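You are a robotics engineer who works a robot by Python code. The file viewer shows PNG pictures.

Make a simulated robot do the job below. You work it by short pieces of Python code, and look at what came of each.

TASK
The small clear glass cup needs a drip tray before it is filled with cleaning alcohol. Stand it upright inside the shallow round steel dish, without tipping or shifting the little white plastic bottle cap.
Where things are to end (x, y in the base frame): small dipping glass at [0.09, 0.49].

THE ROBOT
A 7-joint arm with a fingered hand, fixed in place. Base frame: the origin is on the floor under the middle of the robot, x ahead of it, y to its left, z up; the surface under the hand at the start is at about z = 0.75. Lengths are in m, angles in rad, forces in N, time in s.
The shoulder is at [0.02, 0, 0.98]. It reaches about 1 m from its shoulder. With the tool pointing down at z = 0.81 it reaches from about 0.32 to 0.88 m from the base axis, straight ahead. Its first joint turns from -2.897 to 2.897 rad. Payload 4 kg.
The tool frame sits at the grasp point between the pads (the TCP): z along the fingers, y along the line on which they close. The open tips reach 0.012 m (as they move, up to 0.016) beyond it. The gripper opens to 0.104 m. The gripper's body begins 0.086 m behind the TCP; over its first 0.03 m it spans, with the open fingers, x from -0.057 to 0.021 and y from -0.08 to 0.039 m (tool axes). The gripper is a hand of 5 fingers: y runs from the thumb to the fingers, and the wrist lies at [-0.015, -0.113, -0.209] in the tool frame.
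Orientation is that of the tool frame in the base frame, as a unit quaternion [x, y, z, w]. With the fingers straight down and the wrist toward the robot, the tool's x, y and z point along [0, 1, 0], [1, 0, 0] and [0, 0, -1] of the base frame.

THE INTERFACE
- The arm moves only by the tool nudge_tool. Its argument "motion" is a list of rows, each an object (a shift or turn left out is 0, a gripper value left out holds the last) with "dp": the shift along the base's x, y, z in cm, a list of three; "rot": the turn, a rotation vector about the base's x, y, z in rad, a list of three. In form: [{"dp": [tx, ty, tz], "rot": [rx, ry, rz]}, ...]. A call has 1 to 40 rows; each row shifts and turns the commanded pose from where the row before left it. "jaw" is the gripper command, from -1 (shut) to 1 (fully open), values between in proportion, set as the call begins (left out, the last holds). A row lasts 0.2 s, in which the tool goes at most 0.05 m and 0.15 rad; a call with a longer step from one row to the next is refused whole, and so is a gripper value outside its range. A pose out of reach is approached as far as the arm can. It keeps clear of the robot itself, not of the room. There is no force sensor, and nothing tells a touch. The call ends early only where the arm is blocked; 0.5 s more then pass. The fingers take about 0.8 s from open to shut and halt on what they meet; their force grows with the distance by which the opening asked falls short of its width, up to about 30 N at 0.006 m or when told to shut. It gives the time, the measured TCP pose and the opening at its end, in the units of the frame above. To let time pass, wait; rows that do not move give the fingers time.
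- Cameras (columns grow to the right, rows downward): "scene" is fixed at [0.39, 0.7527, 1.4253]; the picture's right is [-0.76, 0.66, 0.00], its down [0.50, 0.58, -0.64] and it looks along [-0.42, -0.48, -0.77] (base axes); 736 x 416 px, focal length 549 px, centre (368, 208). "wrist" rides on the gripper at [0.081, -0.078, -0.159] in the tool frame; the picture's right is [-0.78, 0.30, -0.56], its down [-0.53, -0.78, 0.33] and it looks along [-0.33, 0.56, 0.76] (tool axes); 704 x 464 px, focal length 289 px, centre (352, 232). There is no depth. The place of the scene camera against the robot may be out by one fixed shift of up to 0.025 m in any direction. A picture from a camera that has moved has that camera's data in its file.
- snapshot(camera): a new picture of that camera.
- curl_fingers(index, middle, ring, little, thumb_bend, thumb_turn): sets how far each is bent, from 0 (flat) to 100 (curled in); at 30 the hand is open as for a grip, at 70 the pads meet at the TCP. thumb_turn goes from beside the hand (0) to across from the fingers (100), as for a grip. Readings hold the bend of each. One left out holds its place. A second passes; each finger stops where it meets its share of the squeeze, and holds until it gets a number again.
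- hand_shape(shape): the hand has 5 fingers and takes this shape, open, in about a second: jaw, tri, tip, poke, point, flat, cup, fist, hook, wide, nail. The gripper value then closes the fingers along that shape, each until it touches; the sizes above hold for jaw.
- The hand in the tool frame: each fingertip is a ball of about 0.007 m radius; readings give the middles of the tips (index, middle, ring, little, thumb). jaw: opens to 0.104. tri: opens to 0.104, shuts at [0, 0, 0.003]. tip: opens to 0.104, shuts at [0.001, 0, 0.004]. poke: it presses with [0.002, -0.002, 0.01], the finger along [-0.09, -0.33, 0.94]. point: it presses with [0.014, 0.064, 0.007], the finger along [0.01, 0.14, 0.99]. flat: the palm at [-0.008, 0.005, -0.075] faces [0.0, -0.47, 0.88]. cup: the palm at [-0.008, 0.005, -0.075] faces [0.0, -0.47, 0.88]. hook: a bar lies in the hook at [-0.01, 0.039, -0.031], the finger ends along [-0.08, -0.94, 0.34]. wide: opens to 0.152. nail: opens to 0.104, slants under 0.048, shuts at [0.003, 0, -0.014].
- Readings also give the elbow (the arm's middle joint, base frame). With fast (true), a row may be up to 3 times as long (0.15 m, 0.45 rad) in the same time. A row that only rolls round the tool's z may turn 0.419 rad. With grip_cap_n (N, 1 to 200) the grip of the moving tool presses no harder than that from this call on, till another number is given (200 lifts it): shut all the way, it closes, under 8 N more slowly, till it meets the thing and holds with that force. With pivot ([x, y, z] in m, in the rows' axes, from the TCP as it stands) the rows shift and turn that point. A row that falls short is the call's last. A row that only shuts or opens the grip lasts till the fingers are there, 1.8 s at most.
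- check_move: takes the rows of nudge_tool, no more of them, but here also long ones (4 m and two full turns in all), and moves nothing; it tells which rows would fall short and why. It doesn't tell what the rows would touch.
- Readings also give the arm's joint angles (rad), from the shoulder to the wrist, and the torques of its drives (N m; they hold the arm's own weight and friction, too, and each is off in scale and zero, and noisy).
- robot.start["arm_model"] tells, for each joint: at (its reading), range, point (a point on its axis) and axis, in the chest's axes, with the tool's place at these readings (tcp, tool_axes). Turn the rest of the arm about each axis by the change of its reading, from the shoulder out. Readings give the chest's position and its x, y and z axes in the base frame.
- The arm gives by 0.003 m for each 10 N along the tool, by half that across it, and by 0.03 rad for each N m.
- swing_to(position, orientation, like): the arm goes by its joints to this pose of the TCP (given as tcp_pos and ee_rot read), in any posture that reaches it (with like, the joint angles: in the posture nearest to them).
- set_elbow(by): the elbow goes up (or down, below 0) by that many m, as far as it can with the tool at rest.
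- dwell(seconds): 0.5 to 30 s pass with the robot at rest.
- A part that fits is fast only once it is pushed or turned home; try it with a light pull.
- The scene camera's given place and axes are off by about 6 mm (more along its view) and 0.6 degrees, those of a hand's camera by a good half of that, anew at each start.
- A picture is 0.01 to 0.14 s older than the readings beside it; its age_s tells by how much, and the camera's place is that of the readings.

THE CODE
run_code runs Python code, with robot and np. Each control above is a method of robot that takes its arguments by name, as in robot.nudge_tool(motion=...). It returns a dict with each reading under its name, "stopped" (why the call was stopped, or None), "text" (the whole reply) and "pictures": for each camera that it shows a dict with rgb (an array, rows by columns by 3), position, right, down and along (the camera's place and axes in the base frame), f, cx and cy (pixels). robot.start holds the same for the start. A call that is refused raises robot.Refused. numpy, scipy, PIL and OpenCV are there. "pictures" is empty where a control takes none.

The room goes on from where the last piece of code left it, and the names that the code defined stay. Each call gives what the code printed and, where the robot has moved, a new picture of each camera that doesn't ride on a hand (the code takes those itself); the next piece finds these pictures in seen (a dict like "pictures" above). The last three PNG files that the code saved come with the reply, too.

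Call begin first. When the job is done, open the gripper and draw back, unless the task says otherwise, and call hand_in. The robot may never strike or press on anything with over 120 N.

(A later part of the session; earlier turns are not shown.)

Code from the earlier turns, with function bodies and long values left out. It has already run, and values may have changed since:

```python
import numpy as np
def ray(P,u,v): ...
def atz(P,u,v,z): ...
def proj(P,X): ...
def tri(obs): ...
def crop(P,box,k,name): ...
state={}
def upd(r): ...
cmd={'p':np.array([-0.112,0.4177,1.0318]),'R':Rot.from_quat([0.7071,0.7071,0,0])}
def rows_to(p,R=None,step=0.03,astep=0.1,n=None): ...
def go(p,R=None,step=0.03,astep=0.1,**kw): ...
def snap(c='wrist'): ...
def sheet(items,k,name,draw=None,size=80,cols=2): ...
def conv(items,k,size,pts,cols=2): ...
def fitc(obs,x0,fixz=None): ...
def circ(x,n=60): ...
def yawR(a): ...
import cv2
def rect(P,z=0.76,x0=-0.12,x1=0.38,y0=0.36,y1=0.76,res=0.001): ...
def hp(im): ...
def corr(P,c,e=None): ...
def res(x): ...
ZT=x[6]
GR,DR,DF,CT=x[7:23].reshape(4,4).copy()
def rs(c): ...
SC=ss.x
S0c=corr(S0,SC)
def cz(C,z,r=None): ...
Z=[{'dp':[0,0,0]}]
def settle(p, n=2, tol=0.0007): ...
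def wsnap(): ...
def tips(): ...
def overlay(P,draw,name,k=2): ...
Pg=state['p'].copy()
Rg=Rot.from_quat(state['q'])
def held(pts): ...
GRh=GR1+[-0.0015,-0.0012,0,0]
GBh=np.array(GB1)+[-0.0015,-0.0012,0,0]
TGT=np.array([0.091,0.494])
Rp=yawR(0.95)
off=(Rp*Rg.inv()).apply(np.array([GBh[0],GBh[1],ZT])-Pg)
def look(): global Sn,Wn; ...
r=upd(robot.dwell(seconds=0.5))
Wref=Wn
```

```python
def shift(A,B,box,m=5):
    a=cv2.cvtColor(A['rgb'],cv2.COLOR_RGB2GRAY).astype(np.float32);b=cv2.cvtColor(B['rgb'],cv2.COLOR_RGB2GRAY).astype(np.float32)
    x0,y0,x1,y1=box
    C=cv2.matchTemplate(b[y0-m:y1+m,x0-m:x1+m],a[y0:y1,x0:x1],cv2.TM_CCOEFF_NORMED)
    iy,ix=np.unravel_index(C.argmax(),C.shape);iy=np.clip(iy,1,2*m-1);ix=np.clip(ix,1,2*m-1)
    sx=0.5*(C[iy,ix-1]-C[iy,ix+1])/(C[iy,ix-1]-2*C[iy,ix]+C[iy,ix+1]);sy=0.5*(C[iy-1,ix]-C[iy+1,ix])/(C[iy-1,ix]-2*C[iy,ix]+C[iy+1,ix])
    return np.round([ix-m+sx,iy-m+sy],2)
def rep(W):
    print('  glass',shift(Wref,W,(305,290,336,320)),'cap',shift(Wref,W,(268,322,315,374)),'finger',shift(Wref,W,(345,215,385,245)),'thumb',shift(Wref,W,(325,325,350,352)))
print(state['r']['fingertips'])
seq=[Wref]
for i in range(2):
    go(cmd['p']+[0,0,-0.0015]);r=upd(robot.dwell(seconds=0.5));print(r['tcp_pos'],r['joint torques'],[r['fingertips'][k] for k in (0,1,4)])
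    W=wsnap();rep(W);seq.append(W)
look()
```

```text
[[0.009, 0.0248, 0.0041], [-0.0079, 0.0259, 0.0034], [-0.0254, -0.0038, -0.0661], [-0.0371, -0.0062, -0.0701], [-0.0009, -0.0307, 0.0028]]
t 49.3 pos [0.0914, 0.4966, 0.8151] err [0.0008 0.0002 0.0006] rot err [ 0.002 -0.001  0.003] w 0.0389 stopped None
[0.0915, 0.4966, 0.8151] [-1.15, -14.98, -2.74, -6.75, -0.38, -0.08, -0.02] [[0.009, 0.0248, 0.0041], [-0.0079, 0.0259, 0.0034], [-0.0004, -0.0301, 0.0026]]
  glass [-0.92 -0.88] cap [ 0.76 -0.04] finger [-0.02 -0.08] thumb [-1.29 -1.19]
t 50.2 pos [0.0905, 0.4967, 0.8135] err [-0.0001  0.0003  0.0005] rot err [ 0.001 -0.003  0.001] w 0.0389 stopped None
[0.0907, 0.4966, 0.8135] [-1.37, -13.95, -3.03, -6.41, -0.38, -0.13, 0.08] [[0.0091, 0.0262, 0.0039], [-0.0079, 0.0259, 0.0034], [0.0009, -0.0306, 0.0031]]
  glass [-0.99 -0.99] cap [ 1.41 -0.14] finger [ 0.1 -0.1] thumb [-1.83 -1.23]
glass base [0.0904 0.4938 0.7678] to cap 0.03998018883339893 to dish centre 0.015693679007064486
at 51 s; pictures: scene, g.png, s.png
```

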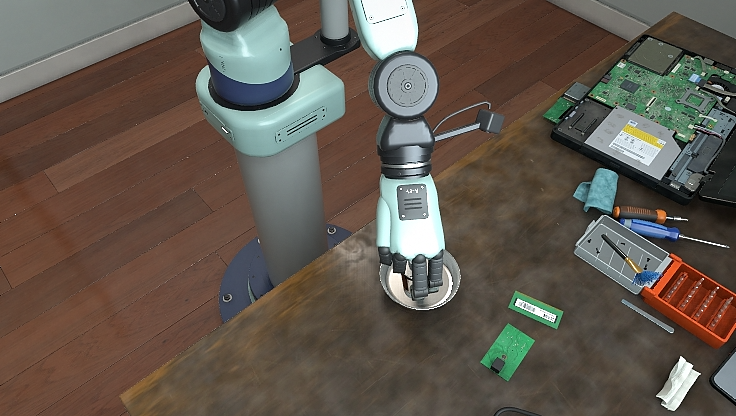

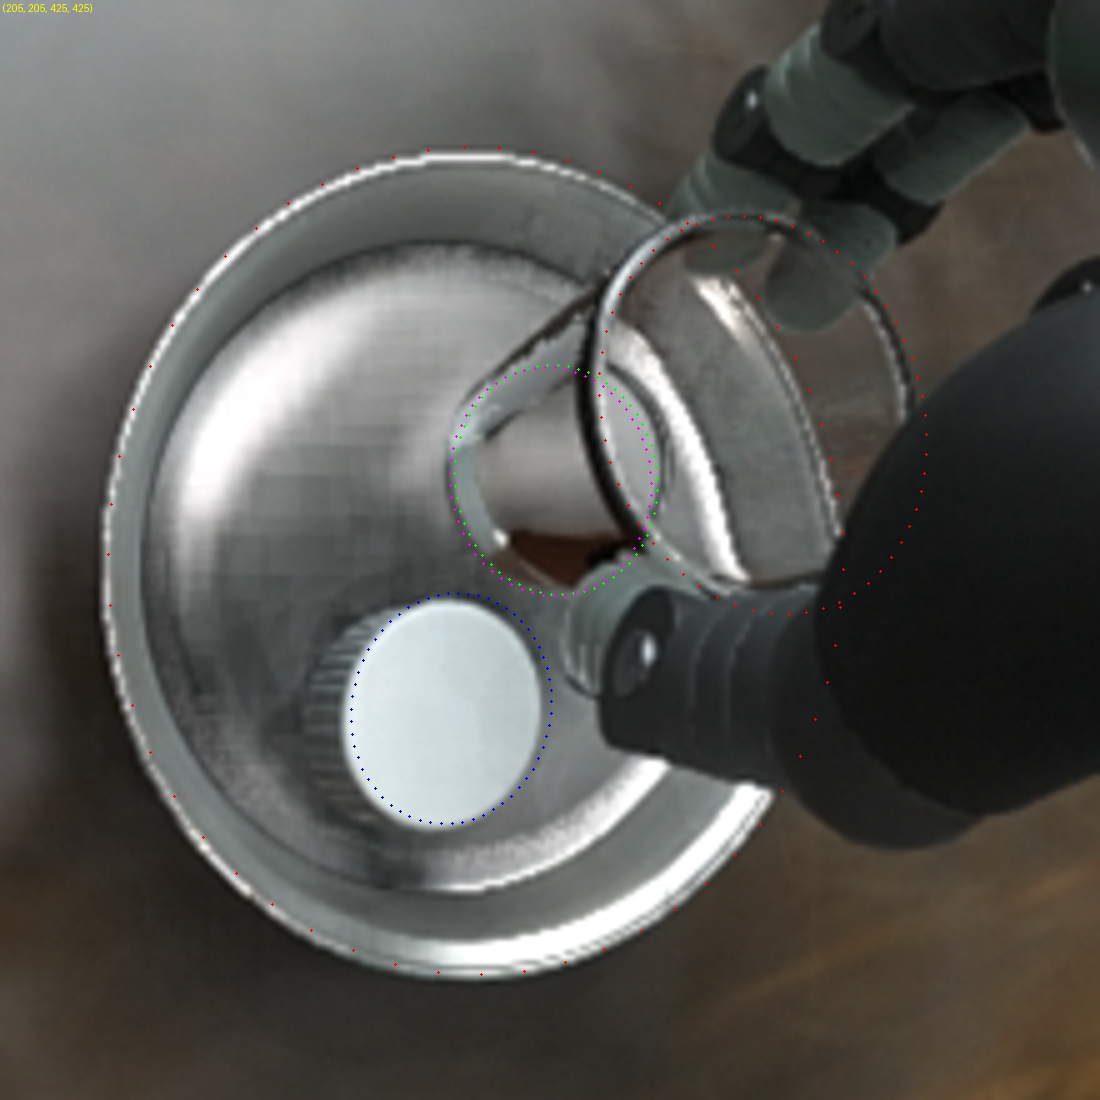

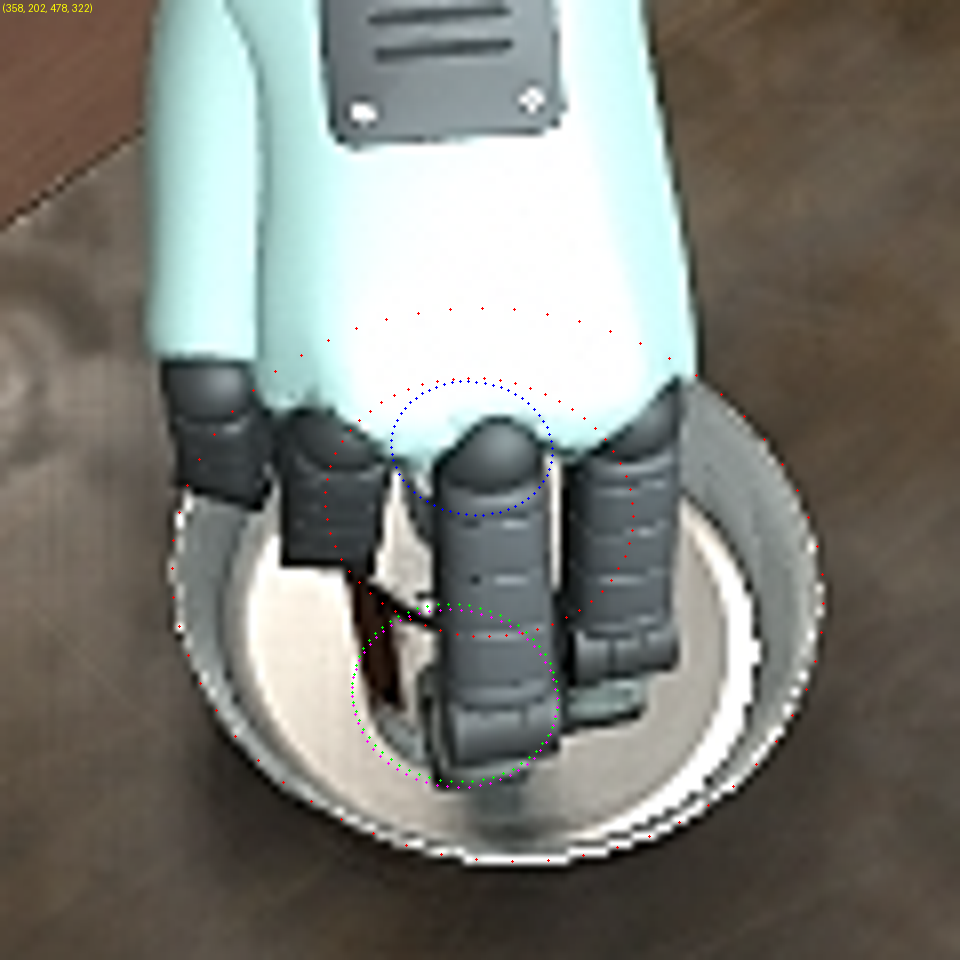

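```python
Wref=Wn
for i in range(2):
    go(cmd['p']+[0,0,-0.0013]);r=upd(robot.dwell(seconds=0.5));print(r['tcp_pos'],r['joint torques'],[r['fingertips'][k] for k in (0,1,4)])
    W=wsnap();rep(W);seq.append(W)
look()
```

```text
t 51.0 pos [0.0907, 0.4966, 0.813] err [0.0001 0.0002 0.0013] rot err [ 0.002 -0.001  0.001] w 0.0394 stopped None
[0.0907, 0.4965, 0.813] [-1.45, -13.8, -2.48, -5.79, -0.24, -0.06, -0.02] [[0.0091, 0.0262, 0.0039], [-0.0079, 0.0259, 0.0034], [0.0012, -0.0292, 0.003]]
  glass [ 0.23 -1.33] cap [ 0.19 -0.1 ] finger [ 0.18 -0.29] thumb [-0.4  -0.93]
t 52.1 pos [0.0915, 0.4982, 0.8133] err [0.0009 0.0018 0.0029] rot err [0.003 0.001 0.001] w 0.0407 stopped None
[0.0915, 0.4982, 0.8133] [-0.85, -12.57, -2.46, -5.15, -0.25, -0.02, -0.04] [[0.0085, 0.0245, 0.0041], [-0.0079, 0.0245, 0.0029], [0.0016, -0.0303, 0.003]]
  glass [ 0.76 -0.1 ] cap [0.32 0.99] finger [ 0.18 -0.08] thumb [-0.22  0.43]
glass base [0.091  0.4954 0.7676] to cap 0.04149623079290093 to dish centre 0.016902626180957565
at 53 s; pictures: scene, g.png, s.png
```

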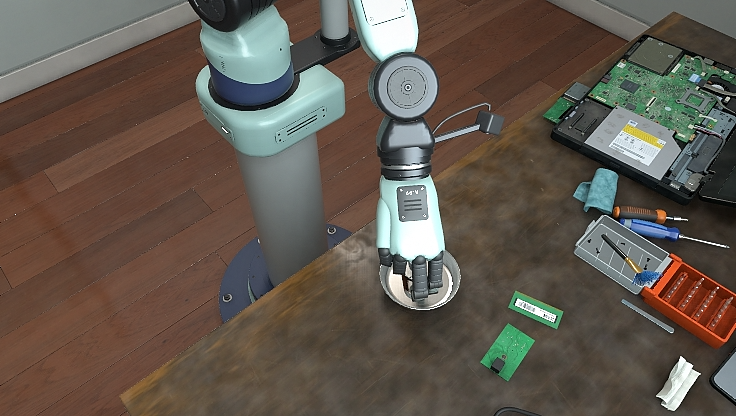

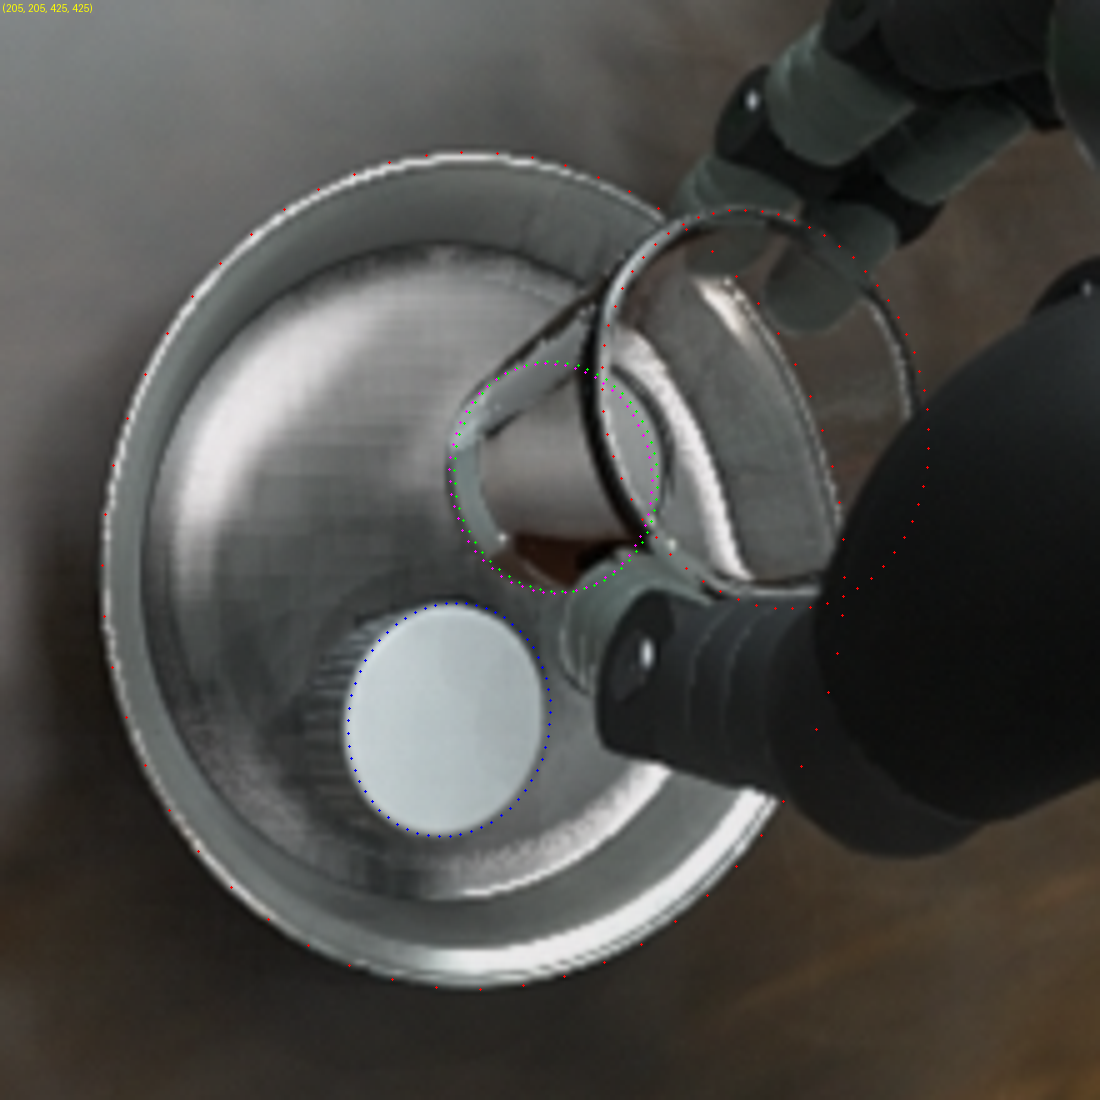

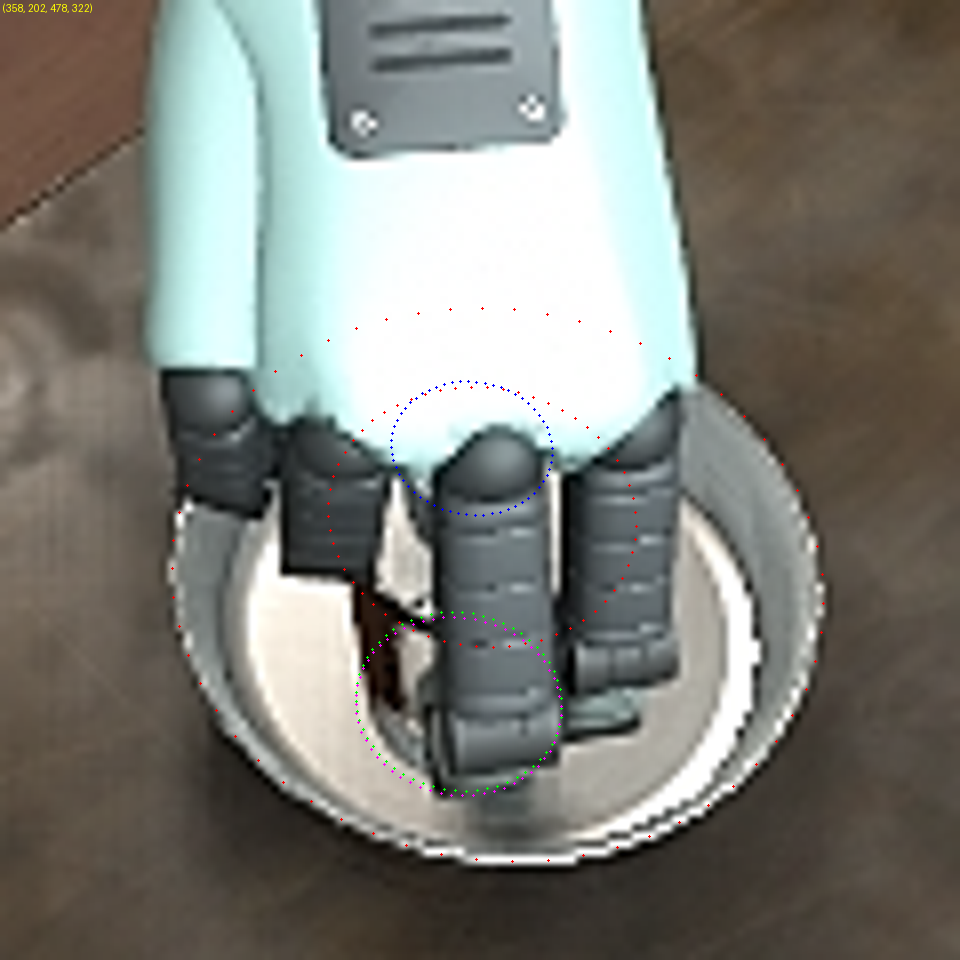

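```python
go(cmd['p']+[0,0,0.001])
for j in (-0.12,0.0,0.2,0.5):
    r=upd(robot.nudge_tool(motion=Z*3,jaw=j));print(j,r['tcp_pos'],r['grip_width'],[r['fingertips'][k] for k in (0,1,4)])
r=upd(robot.dwell(seconds=0.7))
look()
```

```text
t 52.9 pos [0.0915, 0.4982, 0.8133] err [0.0009 0.0018 0.0019] rot err [0.003 0.001 0.001] w 0.0407 stopped None
-0.12 [0.0914, 0.4976, 0.8114] 0.0445 [[0.0092, 0.0276, 0.0039], [-0.0082, 0.0272, 0.0034], [0.0009, -0.0324, 0.0027]]
0.0 [0.0914, 0.4977, 0.8115] 0.052 [[0.0095, 0.0333, 0.0036], [-0.0081, 0.0318, 0.0031], [-0.0005, -0.0351, 0.0033]]
0.2 [0.0914, 0.4977, 0.8115] 0.0614 [[0.009, 0.0379, 0.0032], [-0.0089, 0.0385, 0.0026], [0.0001, -0.0389, 0.0032]]
0.5 [0.0914, 0.4977, 0.8115] 0.0771 [[0.0091, 0.0455, 0.0047], [-0.0078, 0.0458, 0.0029], [0.0009, -0.0469, 0.004]]
glass base [0.091  0.4949 0.7658] to cap 0.04112244024647036 to dish centre 0.016658059305561024
at 58 s; pictures: scene, g.png, s.png
```

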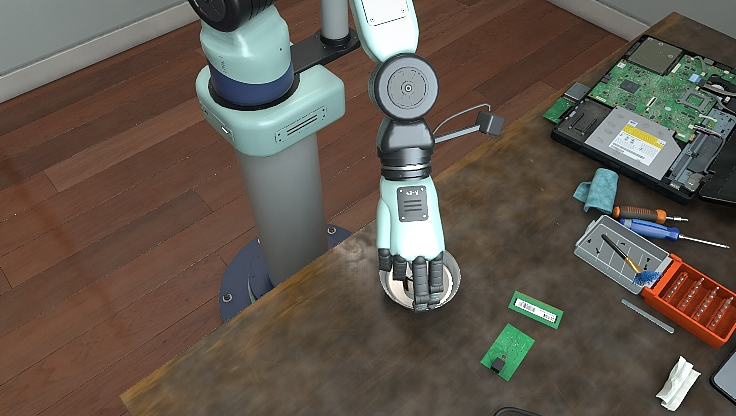

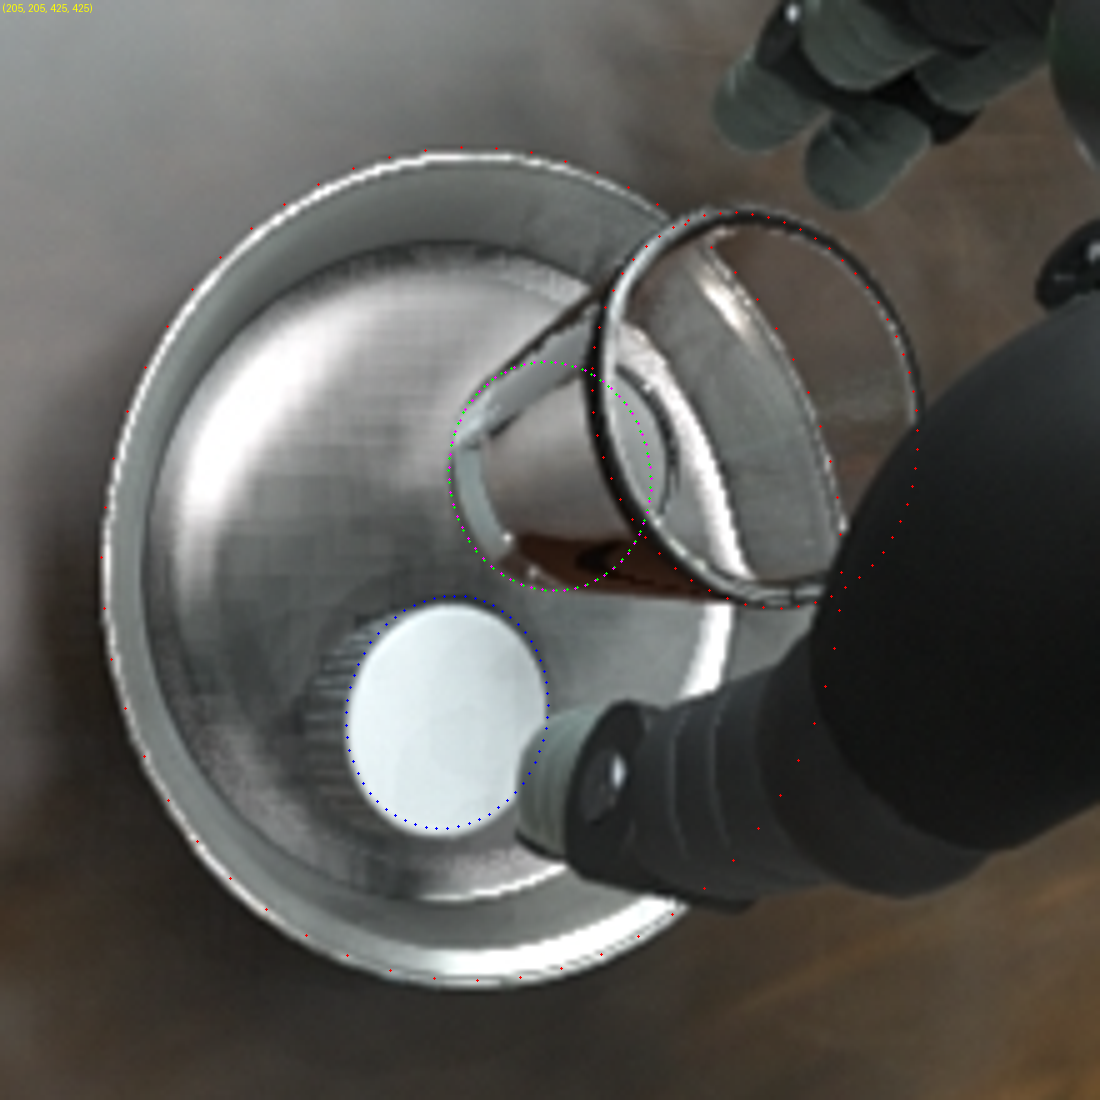

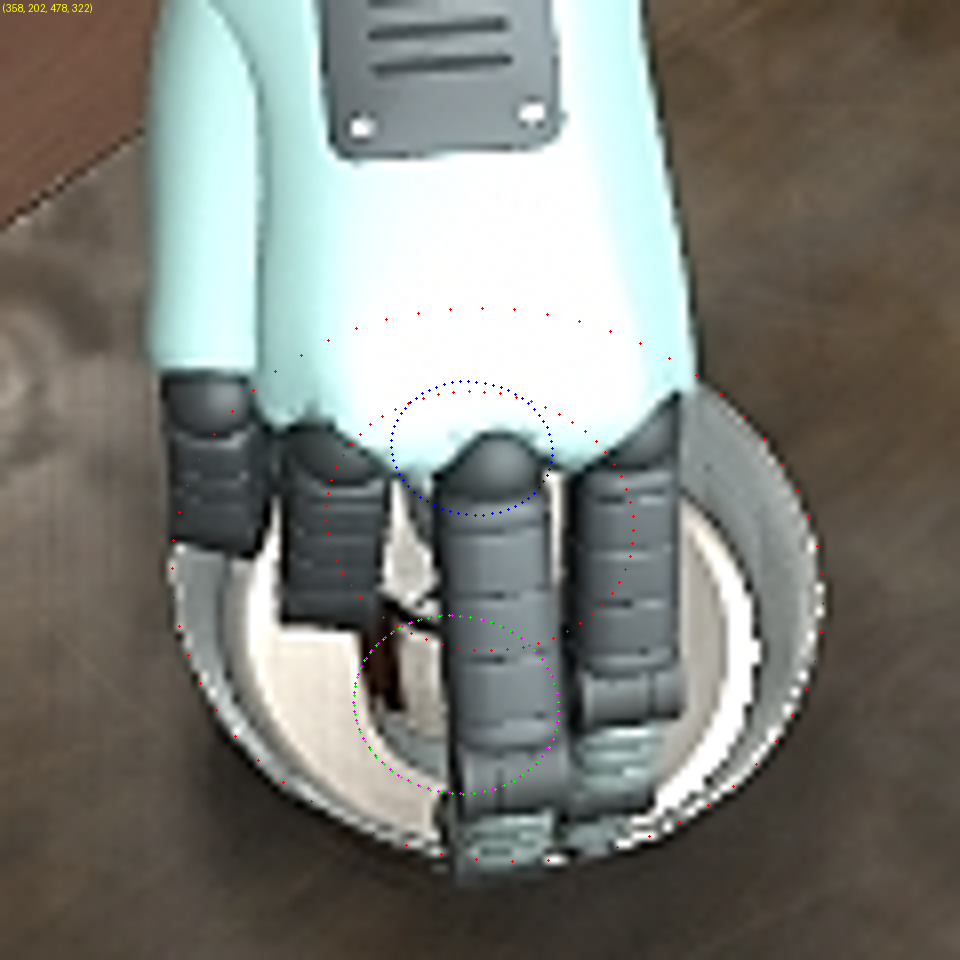

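```python
go(cmd['p']+[0,0,0.04],step=0.006)
go(cmd['p']+[0,0,0.07],step=0.015)
r=upd(robot.dwell(seconds=0.5));WA=wsnap()
go([0.0,0.43,0.98],yawR(0.1),step=0.02,jaw=1)
r=upd(robot.dwell(seconds=2));WB=wsnap();SB=corr(snap('scene'),SC)
Gf=[0.091,0.4945,0.7675+0.059,GR[3]];Bf=[0.091,0.4945,0.7685,0.0175]
dr=[(circ(Gf),'red'),(circ(Bf),'lime'),(circ(DR),'red'),(circ(CT),'blue')]
it=[(P,*map(int,proj(P,DR[:3]+[0.005,0.003,0.008]))) for P in (WA,WB,SB,S0c)]
sheet(it,5,'g.png',size=140,draw=dr)
```

```text
t 60.1 pos [0.0904, 0.4958, 0.8533] err [-0.0002 -0.0006  0.0019] rot err [ 0.003 -0.003  0.001] w 0.0771 stopped None
t 61.5 pos [0.0926, 0.4965, 0.9215] err [0.002  0.0001 0.0001] rot err [ 0.003 -0.003  0.001] w 0.0771 stopped None
t 64.2 pos [0.0007, 0.4298, 0.9795] err [ 0.0007 -0.0002 -0.0005] rot err [-0.     0.003  0.   ] w 0.0995 stopped None
at 66 s; pictures: scene, g.png
```

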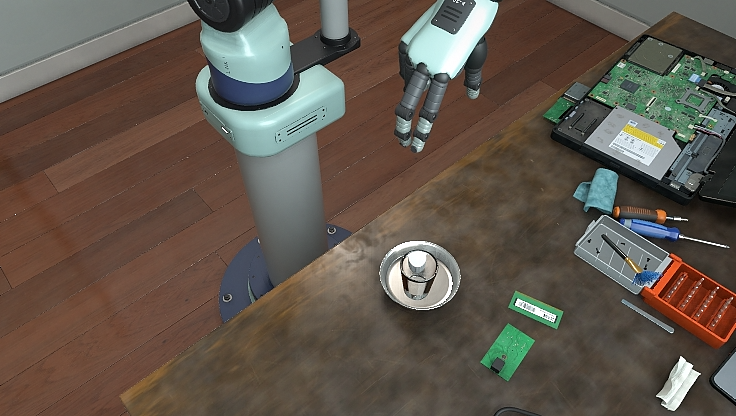

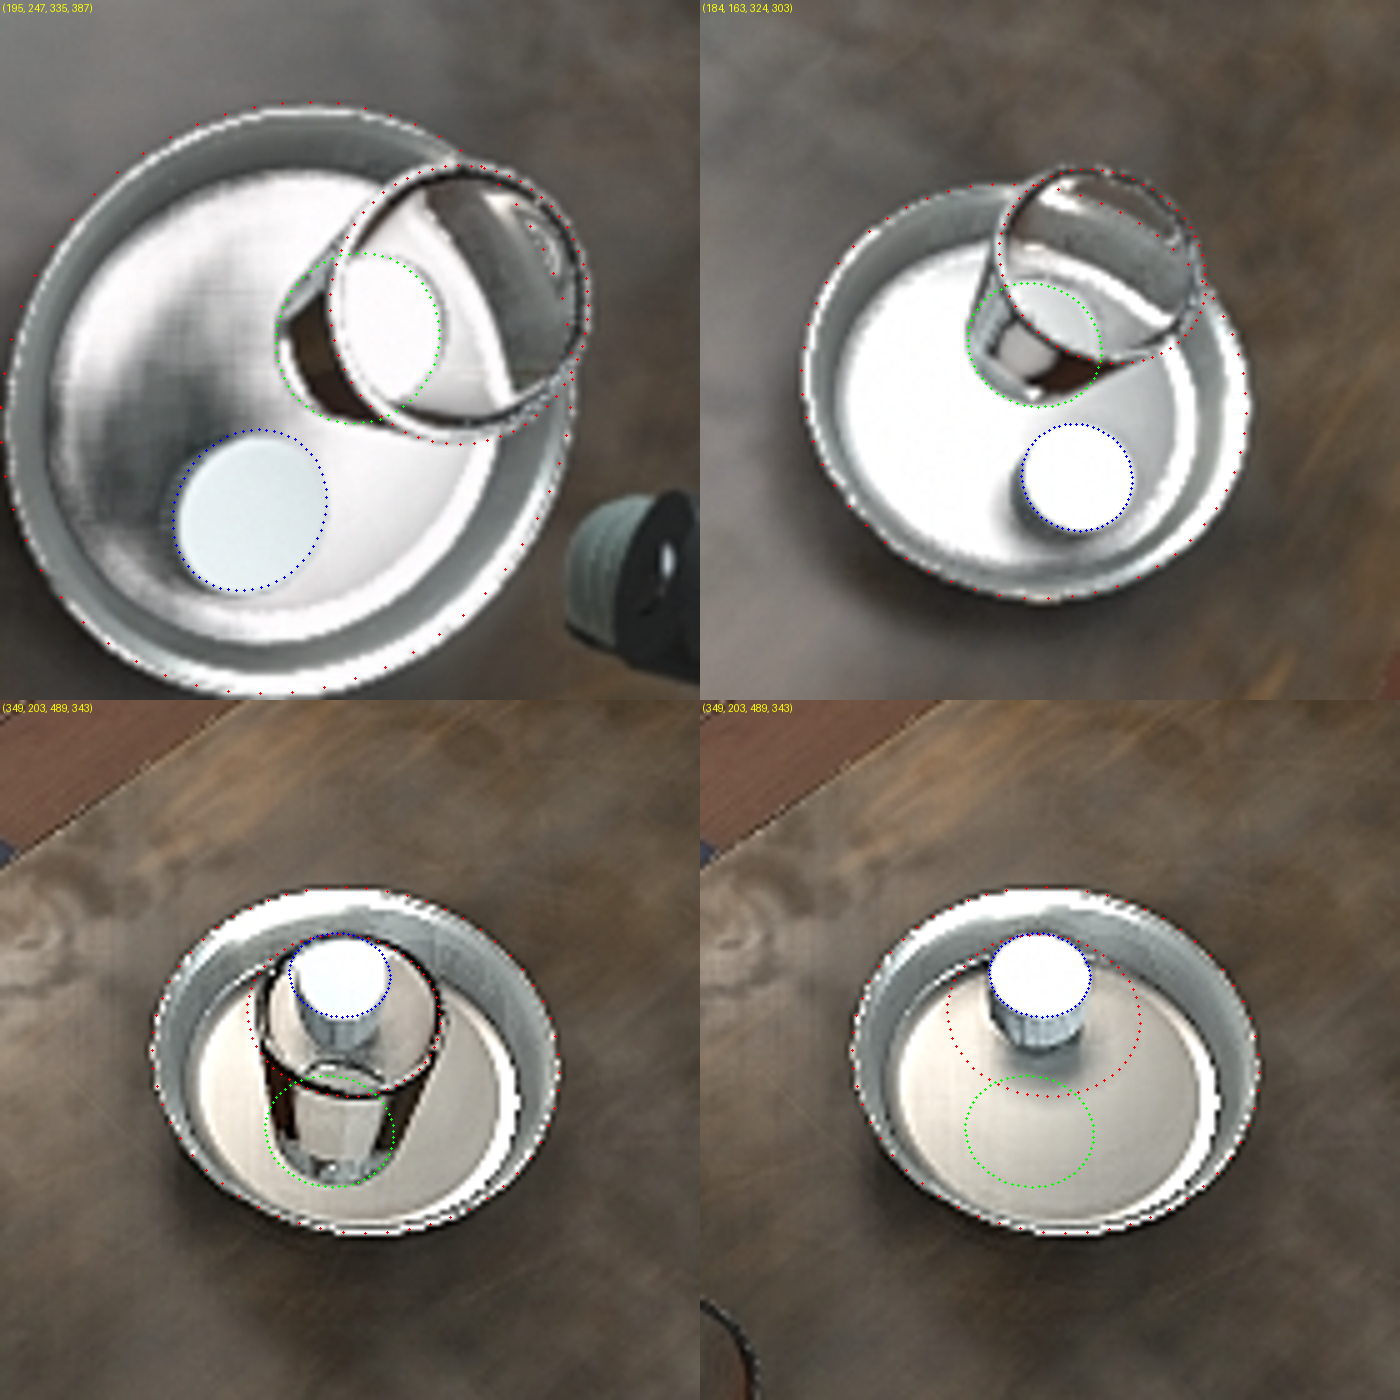

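Request:
hand_in()

```text
Handed in.
```

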